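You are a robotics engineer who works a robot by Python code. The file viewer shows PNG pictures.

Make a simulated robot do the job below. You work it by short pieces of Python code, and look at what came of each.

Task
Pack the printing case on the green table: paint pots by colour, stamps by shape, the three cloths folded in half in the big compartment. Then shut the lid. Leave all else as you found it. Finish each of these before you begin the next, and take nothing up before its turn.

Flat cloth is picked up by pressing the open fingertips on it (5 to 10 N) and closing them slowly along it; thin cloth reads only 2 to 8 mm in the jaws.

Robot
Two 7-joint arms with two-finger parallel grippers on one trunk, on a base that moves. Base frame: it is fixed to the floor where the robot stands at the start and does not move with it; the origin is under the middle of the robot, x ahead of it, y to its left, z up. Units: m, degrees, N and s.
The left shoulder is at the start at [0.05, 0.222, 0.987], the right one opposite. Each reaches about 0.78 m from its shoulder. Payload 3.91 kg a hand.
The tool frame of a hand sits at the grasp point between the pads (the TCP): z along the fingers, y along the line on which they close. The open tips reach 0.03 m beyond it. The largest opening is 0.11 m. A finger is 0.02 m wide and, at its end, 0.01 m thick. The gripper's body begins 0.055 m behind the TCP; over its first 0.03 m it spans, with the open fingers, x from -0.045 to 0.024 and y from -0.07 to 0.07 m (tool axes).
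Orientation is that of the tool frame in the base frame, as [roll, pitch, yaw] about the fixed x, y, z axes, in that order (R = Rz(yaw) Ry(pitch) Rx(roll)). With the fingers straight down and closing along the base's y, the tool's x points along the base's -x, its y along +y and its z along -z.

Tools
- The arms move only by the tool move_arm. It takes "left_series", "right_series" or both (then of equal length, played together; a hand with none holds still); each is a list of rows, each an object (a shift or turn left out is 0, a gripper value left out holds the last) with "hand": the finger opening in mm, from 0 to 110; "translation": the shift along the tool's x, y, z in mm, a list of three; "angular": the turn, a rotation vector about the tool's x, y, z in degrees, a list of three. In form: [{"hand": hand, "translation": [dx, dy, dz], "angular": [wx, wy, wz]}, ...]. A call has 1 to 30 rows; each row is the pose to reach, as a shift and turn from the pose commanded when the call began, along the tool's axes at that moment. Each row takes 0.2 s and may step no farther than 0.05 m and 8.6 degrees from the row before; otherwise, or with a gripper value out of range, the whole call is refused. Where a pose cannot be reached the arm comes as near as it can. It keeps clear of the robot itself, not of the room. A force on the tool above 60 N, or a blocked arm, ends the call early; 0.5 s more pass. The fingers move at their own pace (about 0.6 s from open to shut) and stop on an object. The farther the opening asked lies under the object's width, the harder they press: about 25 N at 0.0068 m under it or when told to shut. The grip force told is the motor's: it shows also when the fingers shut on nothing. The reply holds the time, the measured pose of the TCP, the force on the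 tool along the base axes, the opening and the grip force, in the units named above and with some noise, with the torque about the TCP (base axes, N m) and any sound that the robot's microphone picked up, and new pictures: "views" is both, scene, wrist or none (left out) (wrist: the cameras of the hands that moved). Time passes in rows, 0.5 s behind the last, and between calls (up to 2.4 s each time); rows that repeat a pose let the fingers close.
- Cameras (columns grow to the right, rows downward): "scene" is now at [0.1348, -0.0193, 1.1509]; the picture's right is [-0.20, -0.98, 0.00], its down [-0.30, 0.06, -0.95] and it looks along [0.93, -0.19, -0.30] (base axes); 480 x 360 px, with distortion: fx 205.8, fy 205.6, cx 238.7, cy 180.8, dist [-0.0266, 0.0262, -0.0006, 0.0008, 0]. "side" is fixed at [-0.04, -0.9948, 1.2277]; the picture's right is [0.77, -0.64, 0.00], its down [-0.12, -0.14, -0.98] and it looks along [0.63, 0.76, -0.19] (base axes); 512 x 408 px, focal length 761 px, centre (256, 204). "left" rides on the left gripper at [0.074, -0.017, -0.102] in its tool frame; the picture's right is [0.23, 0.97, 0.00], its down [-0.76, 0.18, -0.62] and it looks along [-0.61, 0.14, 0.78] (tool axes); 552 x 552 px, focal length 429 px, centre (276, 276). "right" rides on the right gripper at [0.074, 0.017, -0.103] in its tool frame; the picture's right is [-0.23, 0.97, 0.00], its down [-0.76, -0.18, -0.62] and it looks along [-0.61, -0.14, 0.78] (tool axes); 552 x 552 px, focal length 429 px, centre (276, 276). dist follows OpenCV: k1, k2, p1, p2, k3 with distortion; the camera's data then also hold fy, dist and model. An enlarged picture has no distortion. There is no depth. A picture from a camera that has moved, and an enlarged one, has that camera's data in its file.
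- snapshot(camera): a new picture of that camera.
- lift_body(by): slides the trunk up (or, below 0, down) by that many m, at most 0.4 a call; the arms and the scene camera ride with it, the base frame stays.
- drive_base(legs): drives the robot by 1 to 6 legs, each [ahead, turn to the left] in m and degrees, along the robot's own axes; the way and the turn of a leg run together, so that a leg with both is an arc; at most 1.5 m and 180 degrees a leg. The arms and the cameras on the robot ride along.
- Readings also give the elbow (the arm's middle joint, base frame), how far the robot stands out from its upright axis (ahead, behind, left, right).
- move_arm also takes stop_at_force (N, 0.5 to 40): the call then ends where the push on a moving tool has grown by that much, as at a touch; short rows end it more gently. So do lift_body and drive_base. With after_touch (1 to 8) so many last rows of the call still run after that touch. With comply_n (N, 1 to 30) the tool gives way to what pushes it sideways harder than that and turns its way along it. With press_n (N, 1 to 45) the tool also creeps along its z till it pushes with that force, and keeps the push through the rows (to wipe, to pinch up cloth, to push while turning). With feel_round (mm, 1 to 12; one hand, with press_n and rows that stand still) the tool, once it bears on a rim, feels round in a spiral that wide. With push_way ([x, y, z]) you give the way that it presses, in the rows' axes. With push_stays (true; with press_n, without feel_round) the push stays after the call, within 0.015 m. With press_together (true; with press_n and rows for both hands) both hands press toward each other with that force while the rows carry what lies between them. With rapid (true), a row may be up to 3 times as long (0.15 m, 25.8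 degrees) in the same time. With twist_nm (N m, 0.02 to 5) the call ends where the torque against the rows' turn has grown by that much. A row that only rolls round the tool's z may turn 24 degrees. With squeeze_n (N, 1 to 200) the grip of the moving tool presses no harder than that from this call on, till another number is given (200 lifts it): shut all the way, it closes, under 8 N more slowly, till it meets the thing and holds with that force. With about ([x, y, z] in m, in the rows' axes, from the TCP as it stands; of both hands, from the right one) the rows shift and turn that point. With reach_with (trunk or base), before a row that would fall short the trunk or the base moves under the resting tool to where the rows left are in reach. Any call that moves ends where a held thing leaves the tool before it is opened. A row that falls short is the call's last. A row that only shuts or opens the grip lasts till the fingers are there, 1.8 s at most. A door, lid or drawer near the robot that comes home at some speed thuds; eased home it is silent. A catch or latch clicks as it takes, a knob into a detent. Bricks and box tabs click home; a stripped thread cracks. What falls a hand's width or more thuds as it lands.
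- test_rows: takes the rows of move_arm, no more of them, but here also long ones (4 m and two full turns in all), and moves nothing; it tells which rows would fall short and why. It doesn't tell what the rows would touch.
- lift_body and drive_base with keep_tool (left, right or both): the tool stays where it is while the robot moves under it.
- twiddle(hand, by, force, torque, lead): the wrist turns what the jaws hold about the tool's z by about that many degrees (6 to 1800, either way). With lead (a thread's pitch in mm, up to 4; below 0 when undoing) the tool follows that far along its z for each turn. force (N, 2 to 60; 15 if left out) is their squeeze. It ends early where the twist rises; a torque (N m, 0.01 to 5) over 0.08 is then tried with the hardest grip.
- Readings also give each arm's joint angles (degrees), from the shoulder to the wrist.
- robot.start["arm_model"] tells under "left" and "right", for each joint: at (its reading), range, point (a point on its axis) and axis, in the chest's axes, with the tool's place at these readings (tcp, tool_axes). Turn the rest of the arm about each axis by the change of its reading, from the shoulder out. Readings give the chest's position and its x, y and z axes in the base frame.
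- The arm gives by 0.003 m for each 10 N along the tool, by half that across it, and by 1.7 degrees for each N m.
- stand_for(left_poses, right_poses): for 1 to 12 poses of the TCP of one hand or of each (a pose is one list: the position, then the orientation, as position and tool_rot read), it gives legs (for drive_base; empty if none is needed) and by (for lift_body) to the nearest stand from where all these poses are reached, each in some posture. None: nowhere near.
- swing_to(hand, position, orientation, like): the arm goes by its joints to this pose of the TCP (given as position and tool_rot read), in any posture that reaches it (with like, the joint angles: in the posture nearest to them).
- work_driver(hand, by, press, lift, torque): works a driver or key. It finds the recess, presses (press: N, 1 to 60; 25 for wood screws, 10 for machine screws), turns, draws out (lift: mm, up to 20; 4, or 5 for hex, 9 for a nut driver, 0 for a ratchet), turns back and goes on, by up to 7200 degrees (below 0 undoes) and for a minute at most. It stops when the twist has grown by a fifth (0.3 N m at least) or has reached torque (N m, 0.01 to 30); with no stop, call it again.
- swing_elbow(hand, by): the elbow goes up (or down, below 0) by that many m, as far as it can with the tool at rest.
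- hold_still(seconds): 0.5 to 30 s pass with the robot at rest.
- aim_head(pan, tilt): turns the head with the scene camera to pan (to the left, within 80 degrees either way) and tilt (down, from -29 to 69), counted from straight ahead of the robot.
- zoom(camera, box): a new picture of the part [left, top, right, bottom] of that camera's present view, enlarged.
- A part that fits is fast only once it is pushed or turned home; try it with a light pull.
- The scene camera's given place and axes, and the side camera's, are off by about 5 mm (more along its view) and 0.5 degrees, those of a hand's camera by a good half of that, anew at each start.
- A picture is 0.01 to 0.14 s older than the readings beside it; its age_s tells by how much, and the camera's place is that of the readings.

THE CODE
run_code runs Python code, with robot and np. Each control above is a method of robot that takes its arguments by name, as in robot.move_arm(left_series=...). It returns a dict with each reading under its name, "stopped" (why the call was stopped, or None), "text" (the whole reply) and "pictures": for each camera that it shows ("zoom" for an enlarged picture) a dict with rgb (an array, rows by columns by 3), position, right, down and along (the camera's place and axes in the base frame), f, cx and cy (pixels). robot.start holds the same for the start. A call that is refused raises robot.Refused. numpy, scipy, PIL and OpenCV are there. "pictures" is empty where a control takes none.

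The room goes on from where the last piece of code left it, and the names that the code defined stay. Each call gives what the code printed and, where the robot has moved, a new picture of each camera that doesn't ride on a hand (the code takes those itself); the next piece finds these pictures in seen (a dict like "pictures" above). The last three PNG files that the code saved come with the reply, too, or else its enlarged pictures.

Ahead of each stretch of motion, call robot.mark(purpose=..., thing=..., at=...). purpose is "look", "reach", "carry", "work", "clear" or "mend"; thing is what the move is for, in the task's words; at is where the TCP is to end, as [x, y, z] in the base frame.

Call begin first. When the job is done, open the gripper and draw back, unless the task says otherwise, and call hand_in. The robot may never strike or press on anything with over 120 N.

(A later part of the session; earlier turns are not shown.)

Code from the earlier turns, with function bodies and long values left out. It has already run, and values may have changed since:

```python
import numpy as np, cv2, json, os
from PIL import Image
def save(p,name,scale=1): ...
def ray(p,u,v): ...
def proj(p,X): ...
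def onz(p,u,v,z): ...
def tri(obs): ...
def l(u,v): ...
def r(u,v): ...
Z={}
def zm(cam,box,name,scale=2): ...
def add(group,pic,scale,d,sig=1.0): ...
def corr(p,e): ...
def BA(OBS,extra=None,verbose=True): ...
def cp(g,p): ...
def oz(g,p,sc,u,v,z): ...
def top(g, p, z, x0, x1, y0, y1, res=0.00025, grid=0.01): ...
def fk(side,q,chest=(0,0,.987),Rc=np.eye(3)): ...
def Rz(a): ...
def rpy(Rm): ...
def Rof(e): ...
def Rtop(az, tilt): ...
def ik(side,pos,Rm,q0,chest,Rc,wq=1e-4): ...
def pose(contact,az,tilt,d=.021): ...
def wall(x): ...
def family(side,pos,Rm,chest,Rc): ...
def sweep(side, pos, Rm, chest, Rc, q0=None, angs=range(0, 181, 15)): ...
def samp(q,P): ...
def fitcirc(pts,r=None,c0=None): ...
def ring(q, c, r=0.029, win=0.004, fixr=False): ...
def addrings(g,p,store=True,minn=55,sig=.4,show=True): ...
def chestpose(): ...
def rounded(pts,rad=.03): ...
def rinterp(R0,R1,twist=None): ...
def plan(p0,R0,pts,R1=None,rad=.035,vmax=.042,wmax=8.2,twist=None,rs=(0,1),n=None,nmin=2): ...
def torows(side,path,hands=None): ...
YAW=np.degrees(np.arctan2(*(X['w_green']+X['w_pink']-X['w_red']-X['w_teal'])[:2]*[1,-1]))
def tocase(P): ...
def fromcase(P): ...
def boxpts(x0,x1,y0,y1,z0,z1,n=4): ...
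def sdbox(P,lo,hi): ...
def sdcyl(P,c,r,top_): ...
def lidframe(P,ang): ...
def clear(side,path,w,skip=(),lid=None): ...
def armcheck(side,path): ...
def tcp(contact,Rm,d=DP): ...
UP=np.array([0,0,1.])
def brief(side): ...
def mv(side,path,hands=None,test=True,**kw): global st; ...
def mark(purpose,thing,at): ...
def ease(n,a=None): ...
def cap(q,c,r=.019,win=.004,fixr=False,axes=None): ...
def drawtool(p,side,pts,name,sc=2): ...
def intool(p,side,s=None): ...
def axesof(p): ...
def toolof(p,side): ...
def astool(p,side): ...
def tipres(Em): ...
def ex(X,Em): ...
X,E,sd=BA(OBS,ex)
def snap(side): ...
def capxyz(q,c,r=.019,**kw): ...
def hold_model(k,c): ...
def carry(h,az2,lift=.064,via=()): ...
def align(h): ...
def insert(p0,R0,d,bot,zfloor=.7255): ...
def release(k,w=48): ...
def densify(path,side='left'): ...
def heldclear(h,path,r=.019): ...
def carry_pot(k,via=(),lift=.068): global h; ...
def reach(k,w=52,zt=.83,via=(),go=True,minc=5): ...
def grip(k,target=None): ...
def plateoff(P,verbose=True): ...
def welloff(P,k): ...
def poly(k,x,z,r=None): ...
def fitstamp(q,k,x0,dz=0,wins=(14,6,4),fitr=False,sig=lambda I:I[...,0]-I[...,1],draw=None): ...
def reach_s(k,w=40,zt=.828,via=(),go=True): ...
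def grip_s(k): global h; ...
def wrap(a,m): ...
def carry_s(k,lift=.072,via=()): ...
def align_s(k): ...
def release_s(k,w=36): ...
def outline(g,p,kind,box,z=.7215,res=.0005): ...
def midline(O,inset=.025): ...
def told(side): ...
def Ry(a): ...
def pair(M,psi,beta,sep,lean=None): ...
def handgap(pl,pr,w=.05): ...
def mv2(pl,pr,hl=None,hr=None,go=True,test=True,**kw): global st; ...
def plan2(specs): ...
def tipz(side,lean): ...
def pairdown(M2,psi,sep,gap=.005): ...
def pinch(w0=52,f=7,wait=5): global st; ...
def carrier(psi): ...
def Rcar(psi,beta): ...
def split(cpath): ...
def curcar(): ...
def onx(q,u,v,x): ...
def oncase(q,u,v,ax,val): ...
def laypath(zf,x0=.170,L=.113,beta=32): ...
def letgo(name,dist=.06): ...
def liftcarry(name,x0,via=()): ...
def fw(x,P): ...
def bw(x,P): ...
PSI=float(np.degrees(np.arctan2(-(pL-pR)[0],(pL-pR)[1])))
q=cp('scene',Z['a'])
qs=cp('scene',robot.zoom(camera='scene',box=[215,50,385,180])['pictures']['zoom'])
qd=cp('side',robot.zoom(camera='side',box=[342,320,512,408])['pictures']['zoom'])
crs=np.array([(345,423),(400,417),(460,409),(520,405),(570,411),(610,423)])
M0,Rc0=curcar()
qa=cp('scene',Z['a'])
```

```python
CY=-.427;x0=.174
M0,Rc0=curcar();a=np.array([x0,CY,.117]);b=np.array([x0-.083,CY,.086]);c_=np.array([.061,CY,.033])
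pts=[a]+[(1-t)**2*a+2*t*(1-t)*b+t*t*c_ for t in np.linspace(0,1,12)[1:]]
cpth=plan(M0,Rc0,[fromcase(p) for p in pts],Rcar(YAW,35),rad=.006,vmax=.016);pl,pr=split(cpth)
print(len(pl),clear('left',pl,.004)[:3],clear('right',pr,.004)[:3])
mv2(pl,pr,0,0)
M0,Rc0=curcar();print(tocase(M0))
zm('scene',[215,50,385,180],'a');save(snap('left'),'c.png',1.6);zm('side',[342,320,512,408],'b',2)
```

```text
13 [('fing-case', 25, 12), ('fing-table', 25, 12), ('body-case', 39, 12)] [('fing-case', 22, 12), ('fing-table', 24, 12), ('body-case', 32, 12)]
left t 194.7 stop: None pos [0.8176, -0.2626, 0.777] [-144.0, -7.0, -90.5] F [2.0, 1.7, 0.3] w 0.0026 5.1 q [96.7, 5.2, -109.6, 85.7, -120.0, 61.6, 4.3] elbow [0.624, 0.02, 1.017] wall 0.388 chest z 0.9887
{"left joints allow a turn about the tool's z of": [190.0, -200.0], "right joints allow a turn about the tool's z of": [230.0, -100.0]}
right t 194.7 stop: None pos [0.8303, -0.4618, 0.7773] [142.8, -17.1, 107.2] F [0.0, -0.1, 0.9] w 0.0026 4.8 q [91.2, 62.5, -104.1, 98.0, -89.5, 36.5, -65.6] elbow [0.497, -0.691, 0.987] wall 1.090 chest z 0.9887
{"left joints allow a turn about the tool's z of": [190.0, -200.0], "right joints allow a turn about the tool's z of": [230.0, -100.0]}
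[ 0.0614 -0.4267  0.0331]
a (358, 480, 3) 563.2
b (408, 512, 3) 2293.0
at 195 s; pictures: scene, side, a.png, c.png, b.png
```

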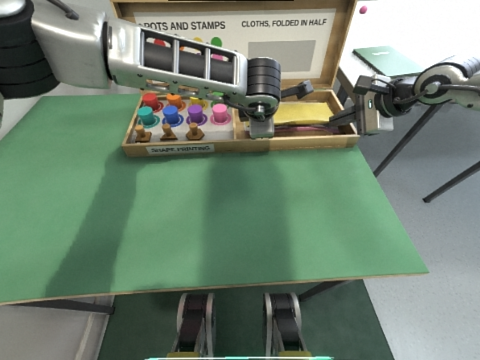

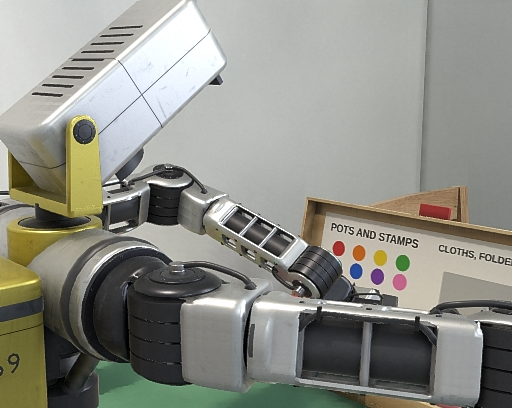

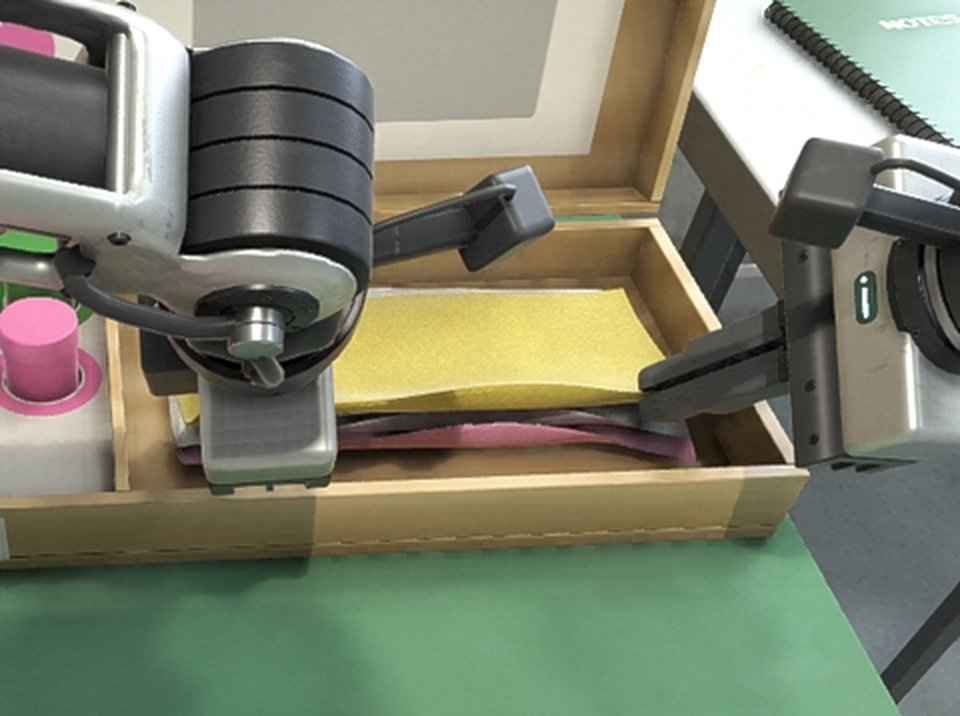

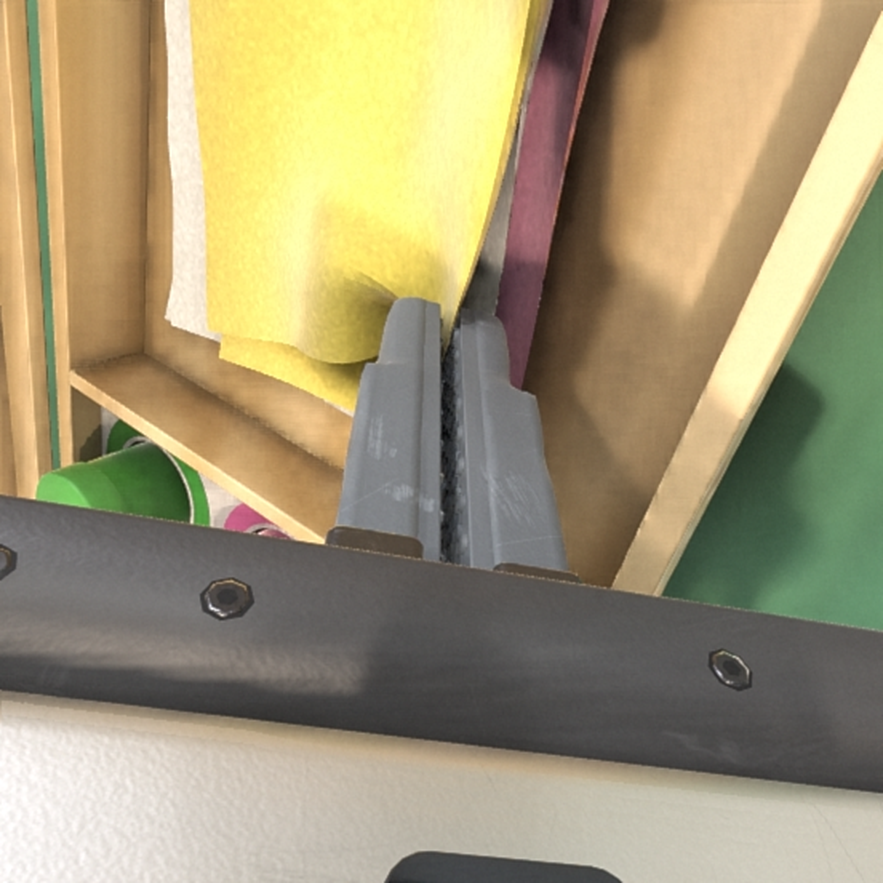

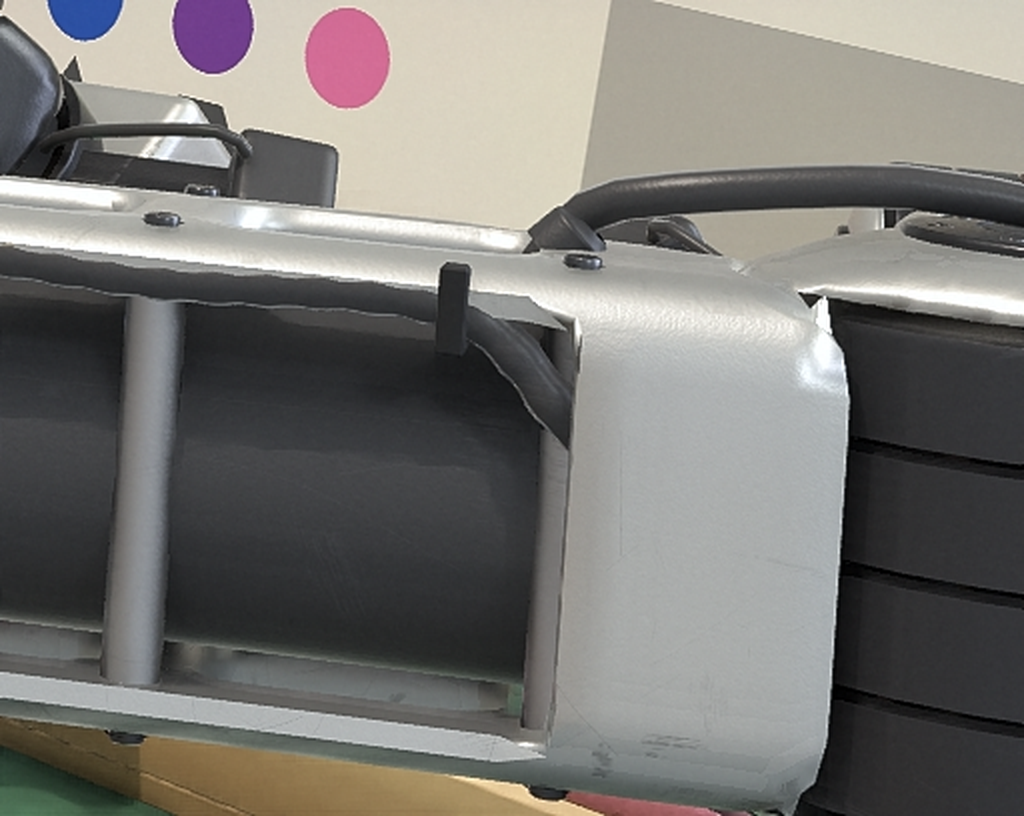

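```python
letgo('yellow cloth',.06)
zm('scene',[215,50,385,180],'a');save(snap('left'),'c.png',1.8);save(snap('right'),'b.png',1.8)
```

```text
[('fing-case', 18, 2), ('fing-table', 22, 0)] [('fing-case', 15, 2), ('fing-table', 21, 0)]
left t 196.7 stop: None pos [0.7816, -0.2652, 0.8266] [-144.0, -6.5, -90.5] F [-0.3, 1.0, -4.6] w 0.0166 0.0 q [102.7, 7.0, -105.7, 94.9, -116.1, 68.7, 7.2] elbow [0.618, 0.029, 1.049] wall 0.379 chest z 0.9887
{"left joints allow a turn about the tool's z of": [190.0, -200.0], "right joints allow a turn about the tool's z of": [230.0, -110.0]}
right t 196.7 stop: None pos [0.7953, -0.4647, 0.8251] [142.8, -17.1, 107.2] F [0.4, -0.5, 0.2] w 0.0166 0.1 q [96.6, 69.5, -101.5, 108.1, -90.6, 43.7, -61.3] elbow [0.465, -0.708, 0.999] wall 1.104 chest z 0.9887
{"left joints allow a turn about the tool's z of": [190.0, -200.0], "right joints allow a turn about the tool's z of": [230.0, -110.0]}
a (358, 480, 3) 563.2
at 197 s; pictures: scene, side, a.png, c.png, b.png
```

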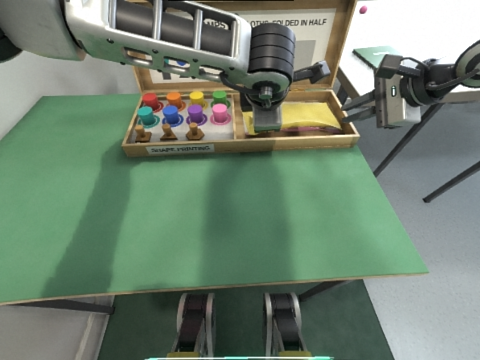

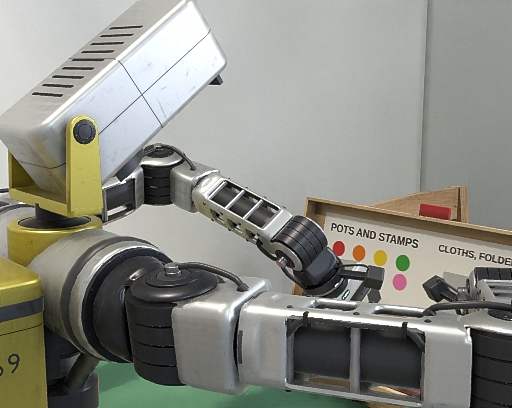

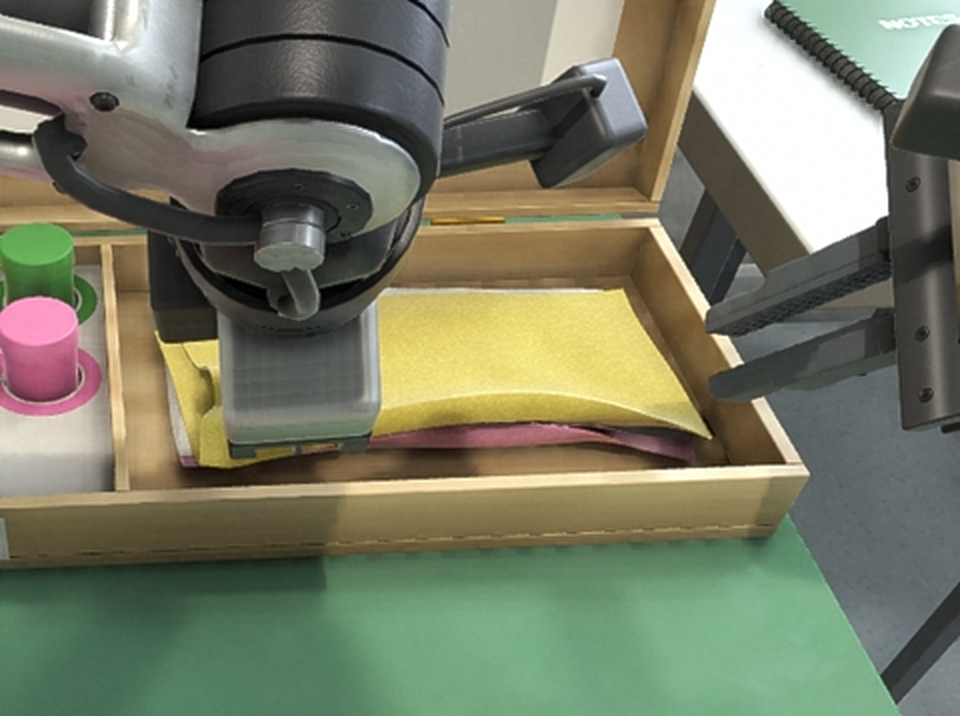

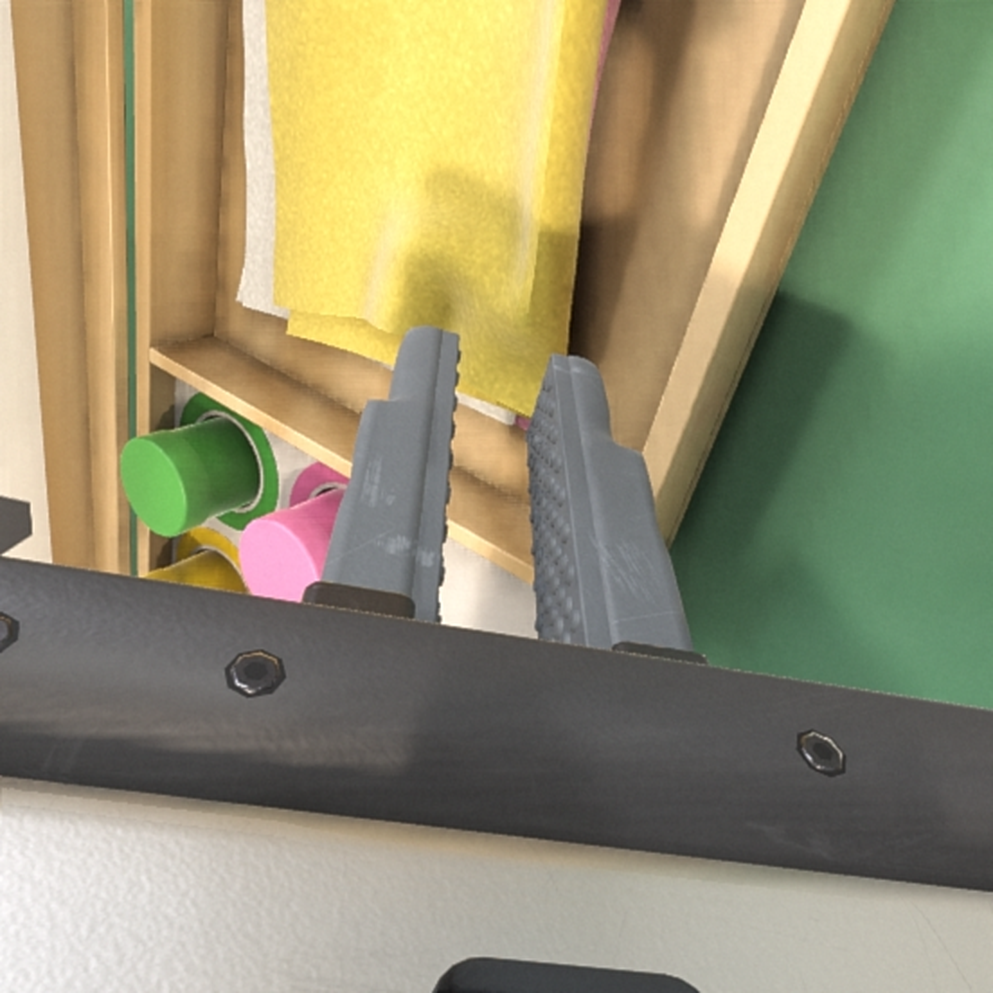

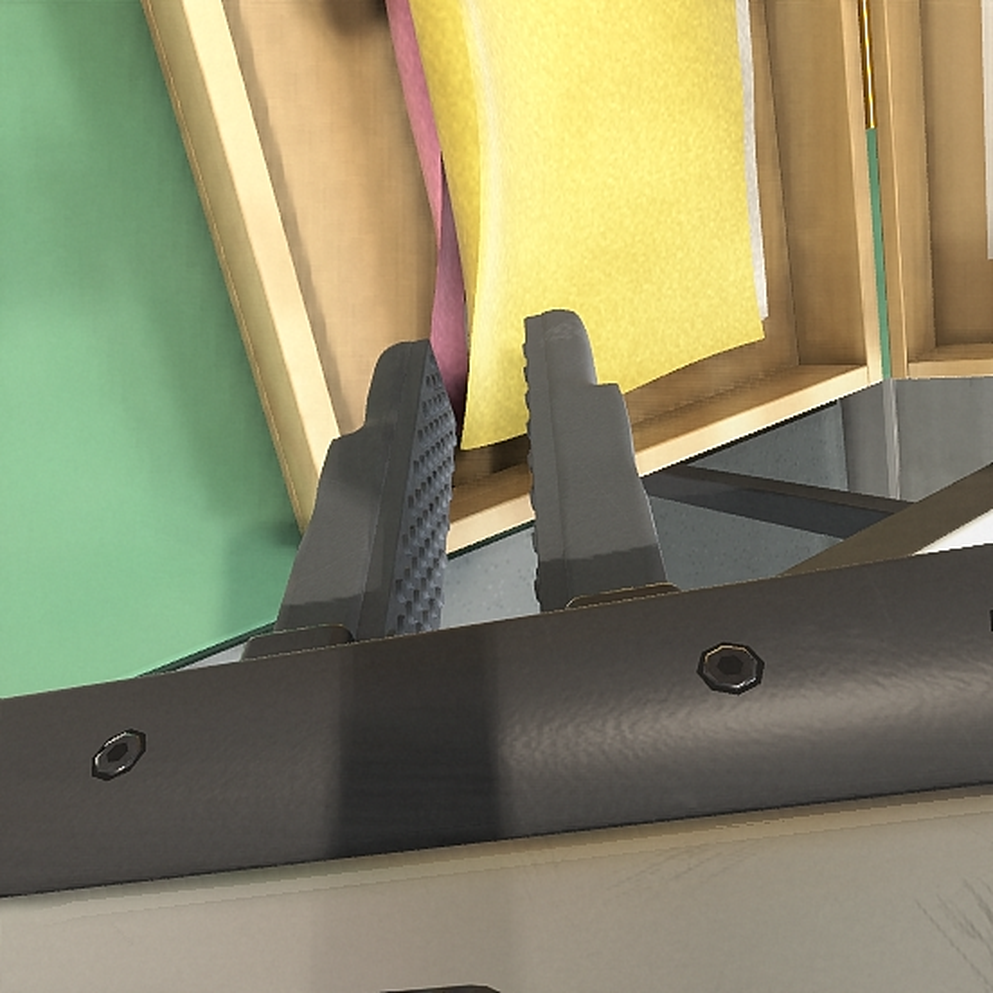

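```python
qs=cp('scene',Z['a']);qr=cp('right',snap('right'));ql=cp('left',snap('left'))
for nm,ob in(('fold right',[(qs,712/2,439/2),(qr,462/1.8,449/1.8)]),('far right',[(qs,624/2,290/2),(qr,764/1.8,339/1.8)])):
    P_,e_=tri(ob);print(nm,tocase(P_),e_)
print('top corner',oncase(ql,274/1.8,305/1.8,2,.016),'under corner',oncase(ql,286/1.8,333/1.8,2,.014))
print('crease',oncase(qs,520/2,394/2,0,.06))
HG=np.array([.2086,0,.0375])
def lidc(Q,ang=102):
    a=np.radians(ang);d_=np.asarray(Q)-HG;return np.array([d_@[-np.cos(a),0,np.sin(a)],d_[1],d_@[np.sin(a),0,np.cos(a)]])
def lidw(u,y,n,ang):
    a=np.radians(ang);return fromcase(HG+u*np.array([-np.cos(a),0,np.sin(a)])+n*np.array([np.sin(a),0,np.cos(a)])+[0,y,0])
for k in('lid_bl','lid_tl','tab_l','tab_r','tab_lb','tab_rb','li_blue','li_orange','box_nl_top','box_fl_top'):print(k,tocase(X[k]),lidc(tocase(X[k])))
qd=cp('side',Z['d_lid'])
for uv in((793,301),(806,301),(793,390),(780,393)):print(uv,lidc(oncase(qd,uv[0]/2.5,uv[1]/2.5,1,-.315)))
ch,Rc=chestpose()
for ang in(102,75,50,25,0):
    Rm=Rtop(YAW,70);p=lidw(.2235,-.285,.020,ang)-Rm[:,2]*.0235
    sw=sweep('left',p,Rm,ch,Rc,q0=np.array([105,10,-140,60,-100,40,70.]),angs=(45,60,75,90))
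    print(ang,p,armcheck('left',[(p,Rm)]),[(x[0],x[1].astype(int).tolist(),x[2]) for x in sw])
```

```text
fold right [ 0.0391 -0.5441  0.0265] [np.float64(0.2), np.float64(0.2)]
far right [ 0.1599 -0.541   0.0252] [np.float64(0.6), np.float64(0.6)]
top corner [ 0.1581 -0.2967  0.016 ] under corner [ 0.153  -0.2877  0.014 ]
crease [ 0.06   -0.4549  0.0399]
lid_bl [ 0.2097 -0.0008  0.0412] [ 0.0038 -0.0008  0.0003]
lid_tl [ 0.252  -0.0009  0.2425] [ 0.2095 -0.0009 -0.0002]
tab_l [ 0.2697 -0.2551  0.2617] [ 0.232  -0.2551  0.0131]
tab_r [ 0.2686 -0.3146  0.2617] [ 0.2318 -0.3146  0.012 ]
tab_lb [ 0.2666 -0.2546  0.2414] [ 0.2115 -0.2546  0.0143]
tab_rb [ 0.2657 -0.3143  0.2417] [ 0.2116 -0.3143  0.0135]
li_blue [ 0.2509 -0.13    0.1155] [ 0.0851 -0.13    0.0252]
li_orange [ 0.2582 -0.1299  0.15  ] [ 0.1203 -0.1299  0.0251]
box_nl_top [0.0005 0.     0.0373] [-0.0435  0.     -0.2035]
box_fl_top [ 0.2049 -0.0006  0.0384] [ 0.0001 -0.0006 -0.0038]
(793, 301) [ 0.2321 -0.315   0.0111]
(806, 301) [ 0.2325 -0.315   0.0164]
(793, 390) [ 0.2128 -0.315   0.0172]
(780, 393) [ 0.2117 -0.315   0.012 ]
102 [ 1.0207 -0.2028  0.9805] wrist max 0.564, worst elbow-wall 0.440 [(45, [110, -9, -128, 40, -115, 42, 81], True), (60, [105, -6, -115, 40, -126, 46, 77], True), (75, [101, -5, -101, 40, -137, 50, 72], True), (90, [95, -5, -88, 40, -148, 54, 67], True)]
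75 [ 0.9164 -0.2104  0.9871] wrist max 0.475, worst elbow-wall 0.369 [(45, [123, 2, -124, 80, -127, 58, 103], True), (60, [115, 6, -112, 80, -135, 66, 95], True), (75, [106, 9, -99, 80, -144, 72, 88], True), (90, [96, 9, -86, 80, -153, 77, 79], True)]
50 [ 0.8268 -0.217   0.9501] wrist max 0.399, worst elbow-wall 0.351 [(45, [126, 4, -122, 102, -132, 72, 117], True), (60, [115, 9, -111, 102, -140, 81, 109], True), (75, [104, 12, -100, 102, -148, 88, 99], True), (90, [92, 13, -88, 102, -157, 93, 89], True)]
25 [ 0.7612 -0.2218  0.8786] wrist max 0.354, worst elbow-wall 0.356 [(45, [120, -2, -125, 114, -138, 84, 132], True), (60, [110, 5, -116, 114, -145, 92, 122], True), (75, [98, 9, -106, 114, -154, 99, 111], True), (90, [86, 11, -95, 114, -165, 103, 99], False)]
0 [ 0.7319 -0.2239  0.786 ] wrist max 0.359, worst elbow-wall 0.354 [(45, [109, -10, -133, 112, -145, 91, 144], True), (60, [99, -2, -126, 112, -153, 98, 133], True), (75, [89, 4, -117, 112, -164, 102, 122], True), (90, [77, 9, -107, 112, -175, 105, 109], False)]
at 197 s; pictures: none, as the robot has not moved
```

```python
def lidframe(P,ang):
    Q=tocase(P)-HG;a=np.radians(ang);return np.stack([Q@[-np.cos(a),0,np.sin(a)]-.0045,Q[:,1],Q@[np.sin(a),0,np.cos(a)]],1)
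LIDANG=102
def cur(side):return toolof(snap(side),side) if side=='left' else told(side)
UT,NT,YT,ET=.2245,.015,-.285,.023
def lidpose(ang,th):
    Rm=Rtop(YAW,th);return lidw(UT,YT,NT,ang)-Rm[:,2]*ET,Rm
pg,Rm=lidpose(102,70);pre=pg-Rm[:,2]*.035
pl0=cur('left')[0];pr0=cur('right')[0]
pl,pr=plan2(dict(left=dict(pts=[pl0+[.01,.02,.07],pre-Rm[:,2]*.09,pre],R1=Rm,rad=.07,rs=(0,.8)),
   right=dict(pts=[pr0+[-.05,-.01,.04],[.66,-.50,.88]],rad=.04)))
n=len(pl);print(n,armcheck('left',pl),handgap(pl,pr),clear('left',densify(pl),.08)[:3],clear('left',[(pg,Rm)],.08)[:2],clear('right',densify(pr,'right'),.04)[:2])
arc=[lidpose(a_,55+15*a_/102) for a_ in np.linspace(102,0,9)]
print(robot.test_rows(left_series=torows('left',pl[1::2]+[pl[-1]]+arc,80))['text'])
mark('reach','lid',pg)
mv2(pl,pr,list(np.linspace(17,80,n-3))+[80]*3,list(np.linspace(17,80,n)))
PT=snap('left');save(PT,'a.png',2);zm('scene',[115,60,375,175],'b');zm('side',[372,165,512,270],'c',2)
```

```text
17 wrist max 0.533, worst elbow-wall 0.357 (np.float64(0.041), 0) [('fing-lid', 17, 50), ('fing-case', 21, 0), ('fing-table', 53, 0)] [('fing-lid', 4, 0), ('body-lid', 65, 0)] [('fing-case', 25, 0), ('fing-table', 63, 0)]
every row is in reach
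left t 200.4 stop: None pos [0.9849, -0.2041, 0.9941] [179.7, -70.2, 4.5] F [0.3, 3.4, -2.1] w 0.0802 0.1 q [99.6, 2.3, -92.1, 57.3, -146.1, 61.7, 74.3] elbow [0.621, 0.003, 1.037] wall 0.405 chest z 0.9881
{"left joints allow a turn about the tool's z of": [260.0, -110.0], "right joints allow a turn about the tool's z of": [230.0, -110.0]}
right t 200.4 stop: None pos [0.6604, -0.5, 0.8801] [142.5, -17.0, 106.9] F [1.7, -1.3, 1.4] w 0.0796 0.0 q [102.4, 97.2, -93.0, 133.9, -85.1, 57.2, -62.5] elbow [0.327, -0.7371, 0.983] wall 1.123 chest z 0.9881
{"left joints allow a turn about the tool's z of": [260.0, -110.0], "right joints allow a turn about the tool's z of": [230.0, -110.0]}
b (358, 480, 3) 377.4
c (408, 512, 3) 2784.3
at 200 s; pictures: scene, side, a.png, b.png, c.png
```

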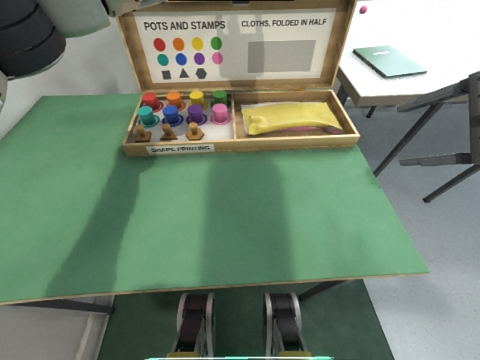

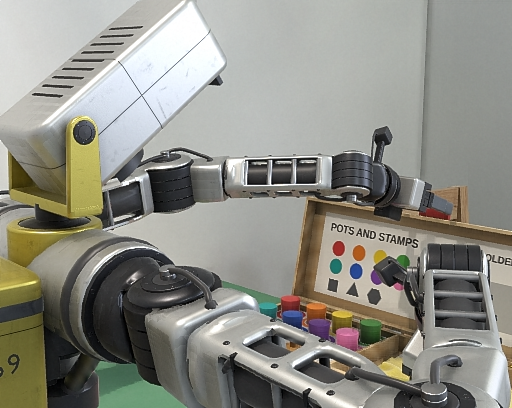

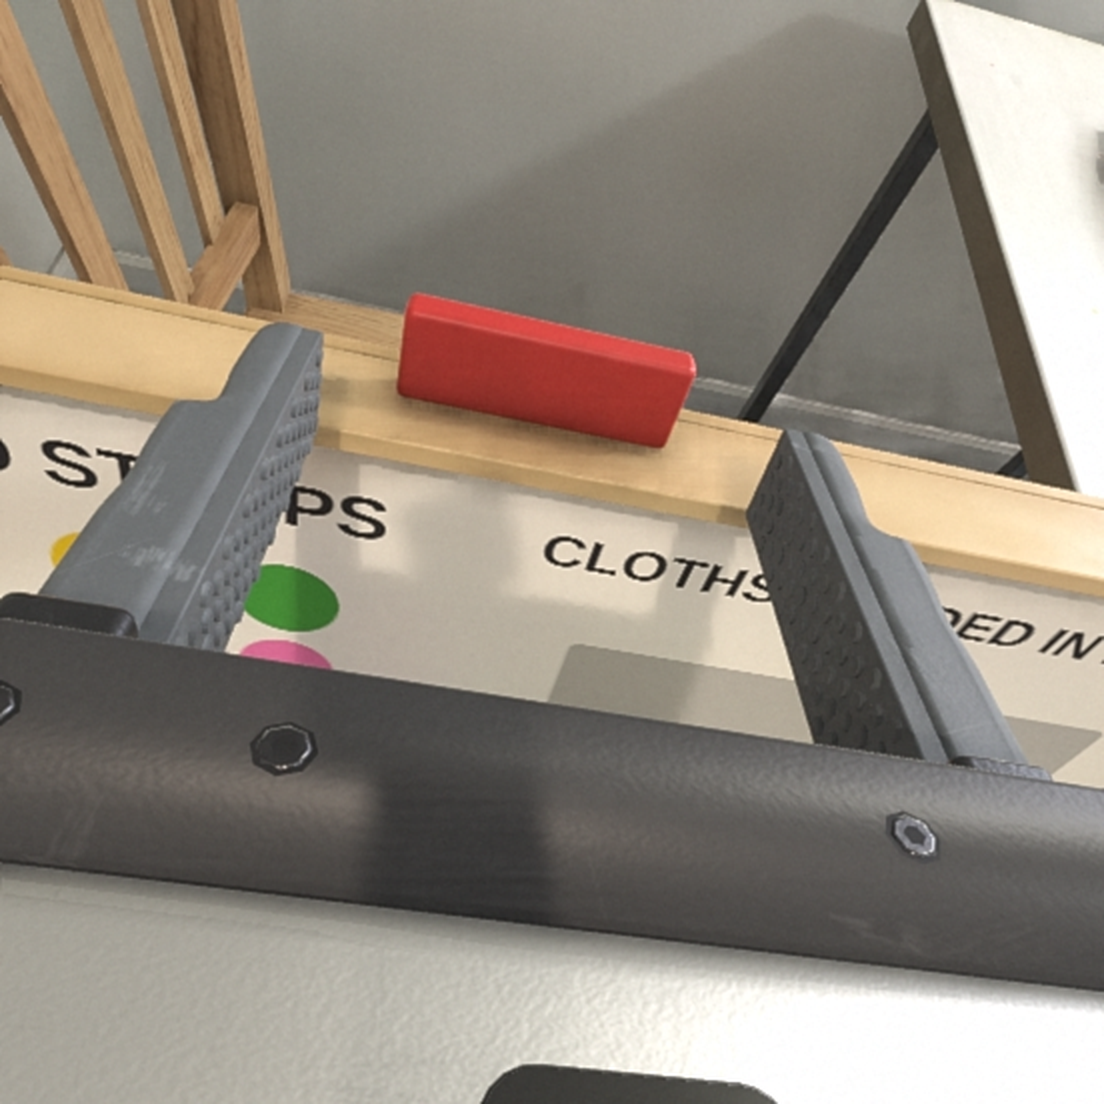

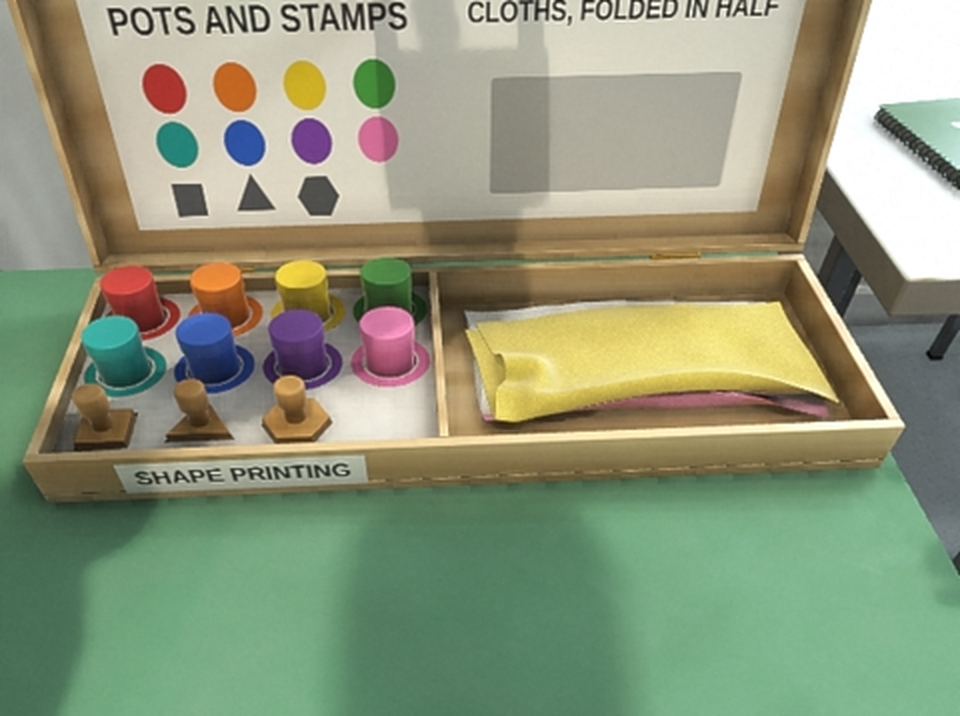

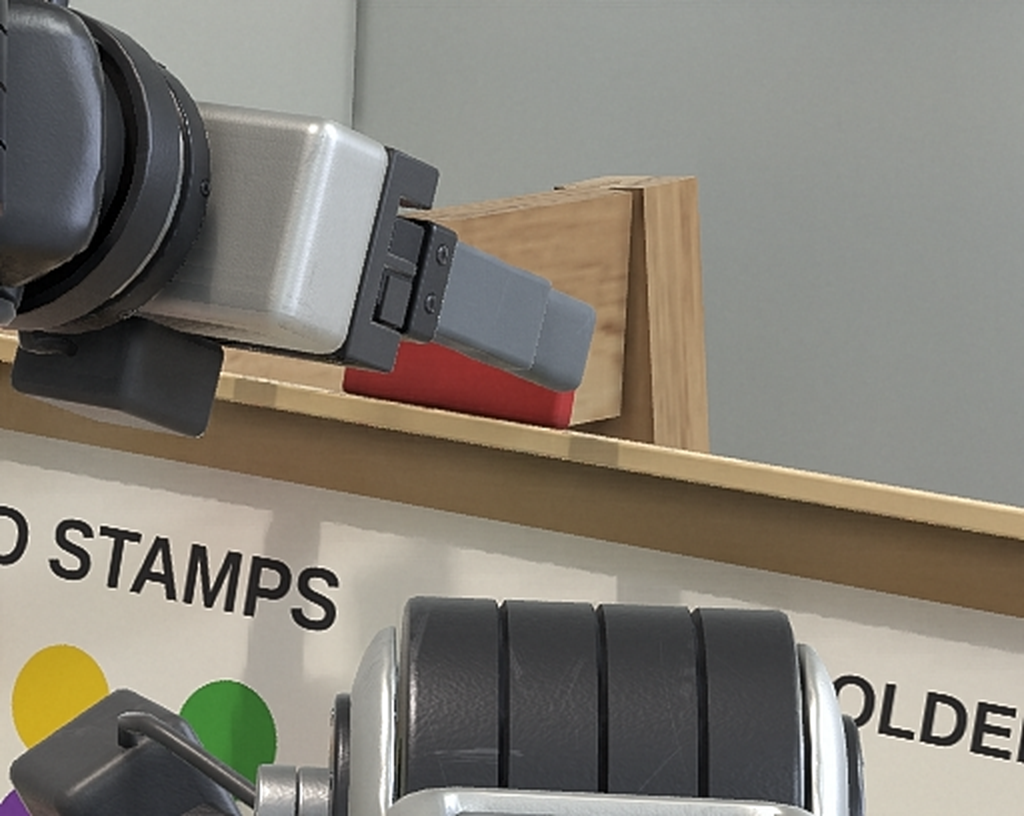

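```python
zm('scene',[228,75,352,160],'a',2.5);zm('scene',[232,92,292,140],'b',2)
q=cp('left',PT)
dr=cv2.resize(PT['rgb'],None,fx=2,fy=2,interpolation=cv2.INTER_CUBIC)
for u_ in(.2095,.232):
    for y_ in(-.255,-.315):
        for n_ in(.012,.018):cv2.circle(dr,tuple(int(a*2) for a in proj(q,lidw(u_,y_,n_,102))),3,(0,0,255),-1)
for y_ in np.linspace(-.2,-.4,9):
    for u_,n_ in((.2095,0),(.2095,.031),(.2025,0)):cv2.circle(dr,tuple(int(a*2) for a in proj(q,lidw(u_,y_,n_,102))),2,(0,128,0),-1)
Image.fromarray(dr[200:620,200:900]).resize((1400,840),Image.LANCZOS).save('c.png')
```

```text
a (358, 480, 3) 792.5
b (358, 480, 3) 1523.9
at 200 s; pictures: a.png, b.png, c.png
```

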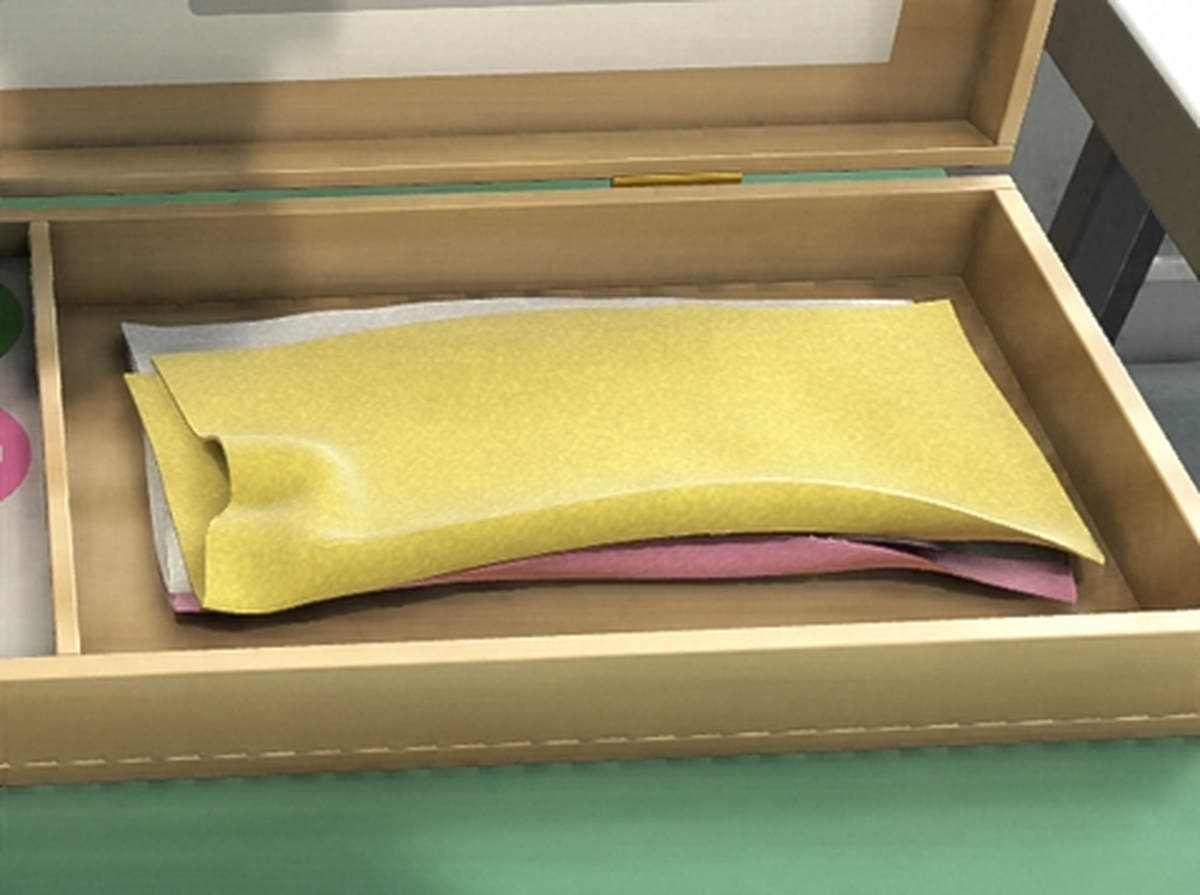

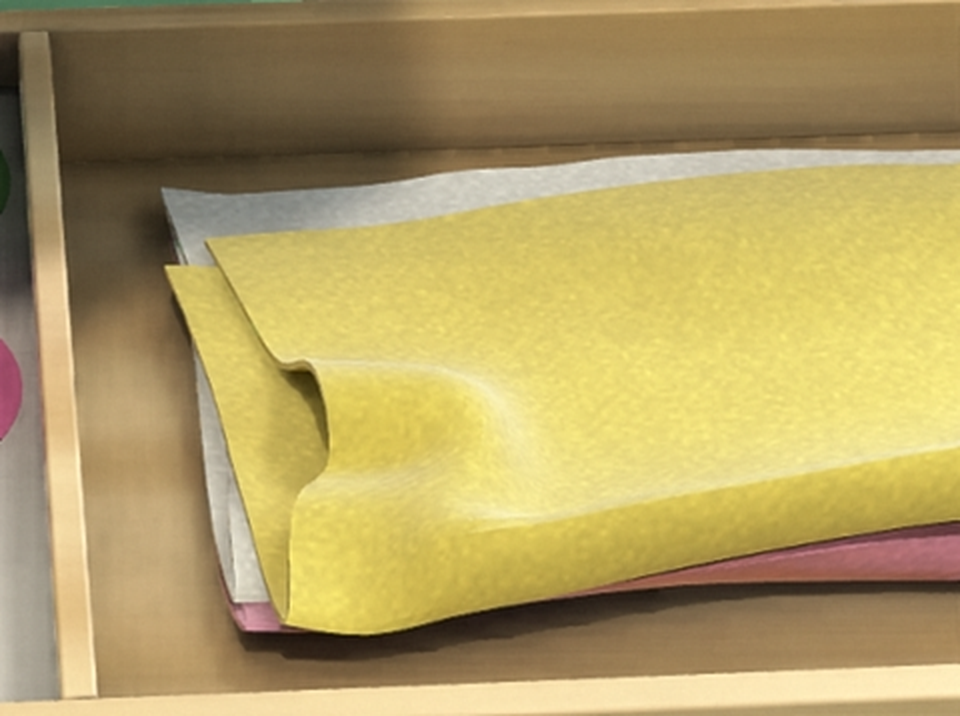

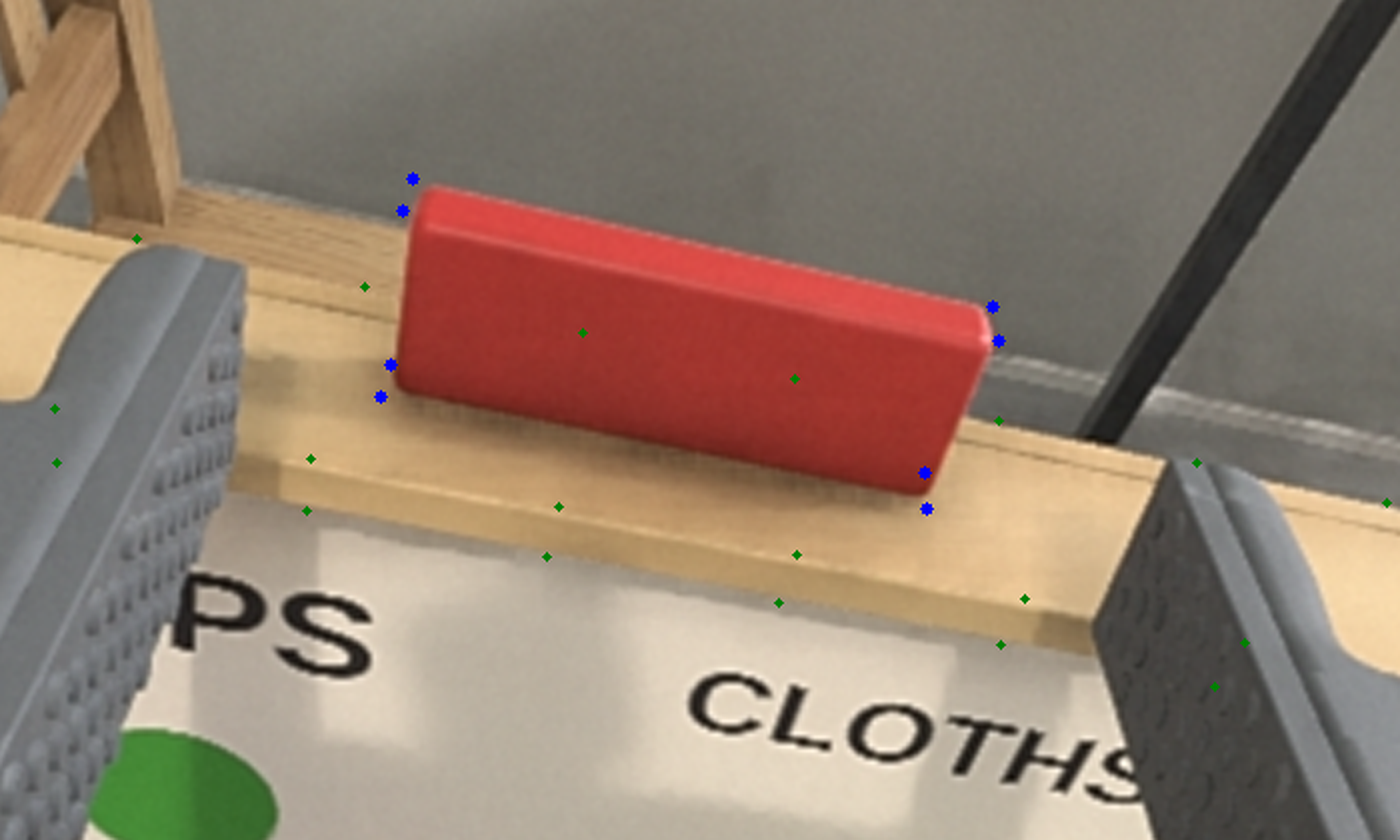

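```python
UT=.224;YT=-.2858
pg,Rm=lidpose(102,70);p0,R0=cur('left')
path=plan(p0,R0,[pg+UP*.001],Rm,vmax=.012)
mv('left',path,80)
p0,R0=cur('left');print('finger point in lid frame',lidc(tocase(p0+R0[:,2]*ET)))
save(snap('left'),'a.png',1.6);zm('side',[402,180,472,236],'b',2)
```

```text
left t 201.6 stop: None pos [1.0161, -0.2013, 0.9833] [179.8, -69.7, 4.4] F [-0.9, 2.0, -2.4] w 0.0802 0.1 q [97.6, -3.2, -91.8, 43.0, -144.5, 54.1, 68.9] elbow [0.621, -0.025, 1.027] wall 0.433 chest z 0.9881
{"left joints allow a turn about the tool's z of": [250.0, -110.0]}
finger point in lid frame [ 0.2253 -0.2856  0.0143]
b (408, 512, 3) 5546.9
at 202 s; pictures: scene, side, a.png, b.png
```

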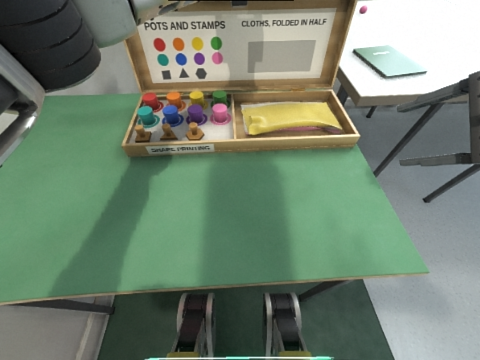

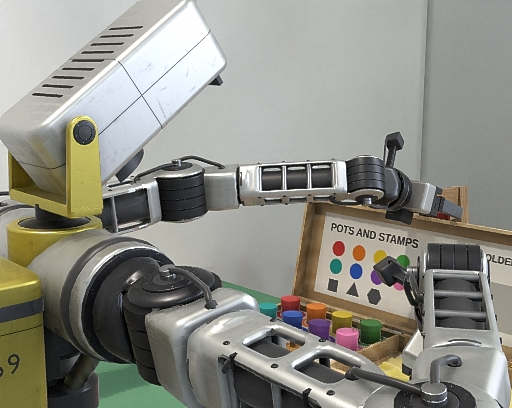

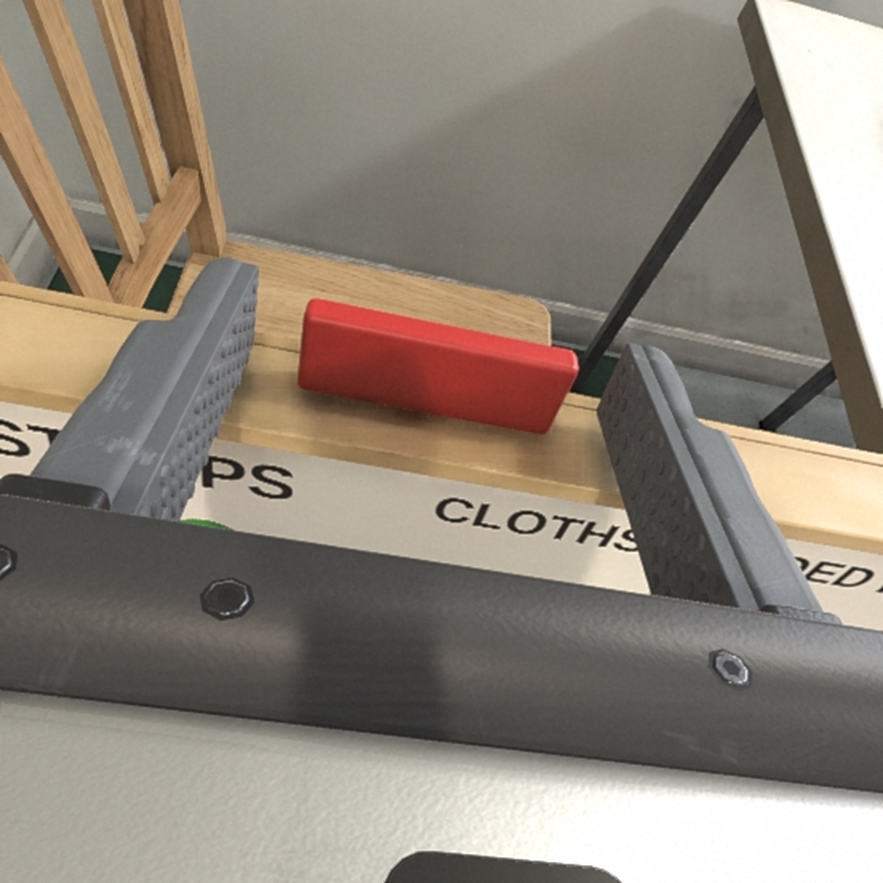

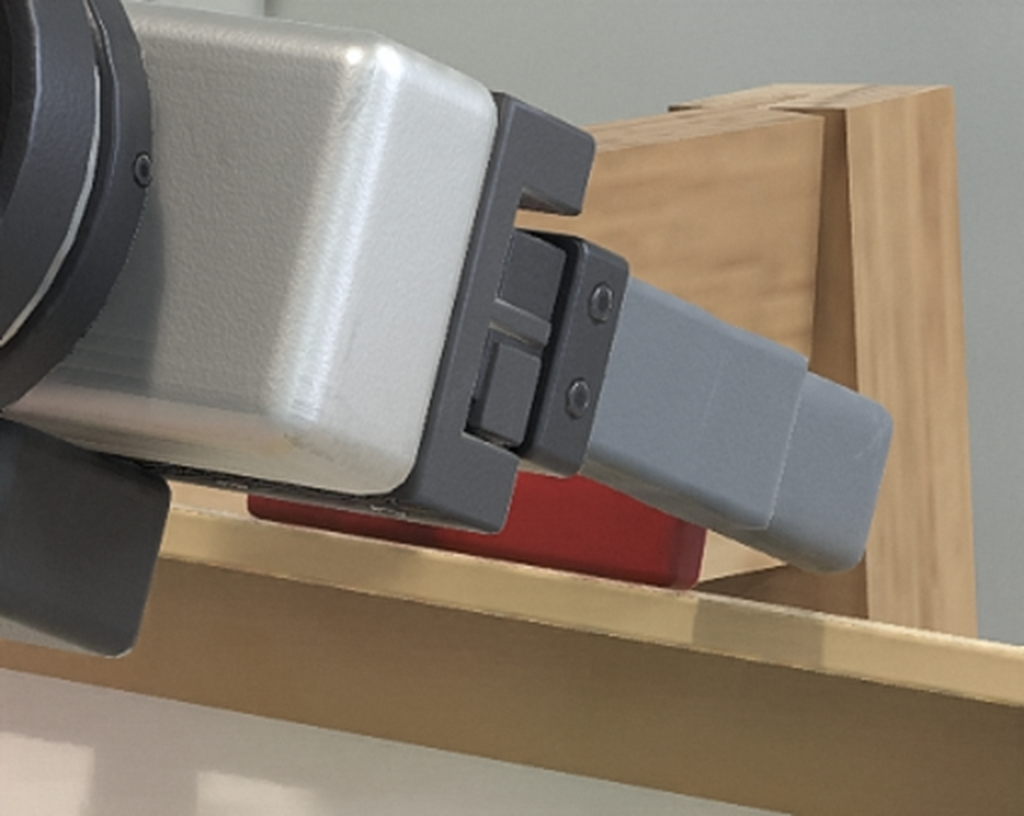

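```python
mark('work','lid',lidpose(0,58)[0])
mv('left',[cur('left')],0,squeeze_n=15,test=False)
p0,R0=cur('left');UP_=.223
PV=R0.T@(lidw(UP_,lidc(tocase(p0+R0[:,2]*ET))[1],NT,102)-p0);YT=lidc(tocase(p0+R0[:,2]*ET))[1];print(PV)
def arcpose(ang):
    Rm=Rtop(YAW,58+12*ang/102);return lidw(UP_,YT,NT,ang)-Rm@PV,Rm
def arcpath(a0,a1,n):return [arcpose(a0+(a1-a0)*u) for u in ease(n)]
mv('left',arcpath(102,78,7),0)
save(snap('left'),'a.png',1.6);zm('side',[290,160,512,330],'b',2)
```

```text
left t 202.6 stop: None pos [1.0161, -0.2015, 0.9831] [-179.0, -69.7, 3.2] F [-0.8, 2.3, -2.7] w 0.0599 15.1 q [97.6, -3.3, -91.9, 42.8, -144.5, 54.1, 68.6] elbow [0.621, -0.026, 1.027] wall 0.434 chest z 0.9881
{"left joints allow a turn about the tool's z of": [250.0, -110.0]}
[-0.002   0.      0.0239]
left t 204.4 stop: None pos [0.9247, -0.2081, 0.9909] [179.9, -67.4, 4.3] F [2.0, 1.7, -0.4] w 0.0599 15.6 q [102.2, 8.4, -92.7, 76.3, -143.7, 73.1, 80.5] elbow [0.617, 0.035, 1.05] wall 0.373 chest z 0.9877
{"left joints allow a turn about the tool's z of": [280.0, -110.0]}
b (408, 512, 3) 1755.9
at 204 s; pictures: scene, side, a.png, b.png
```

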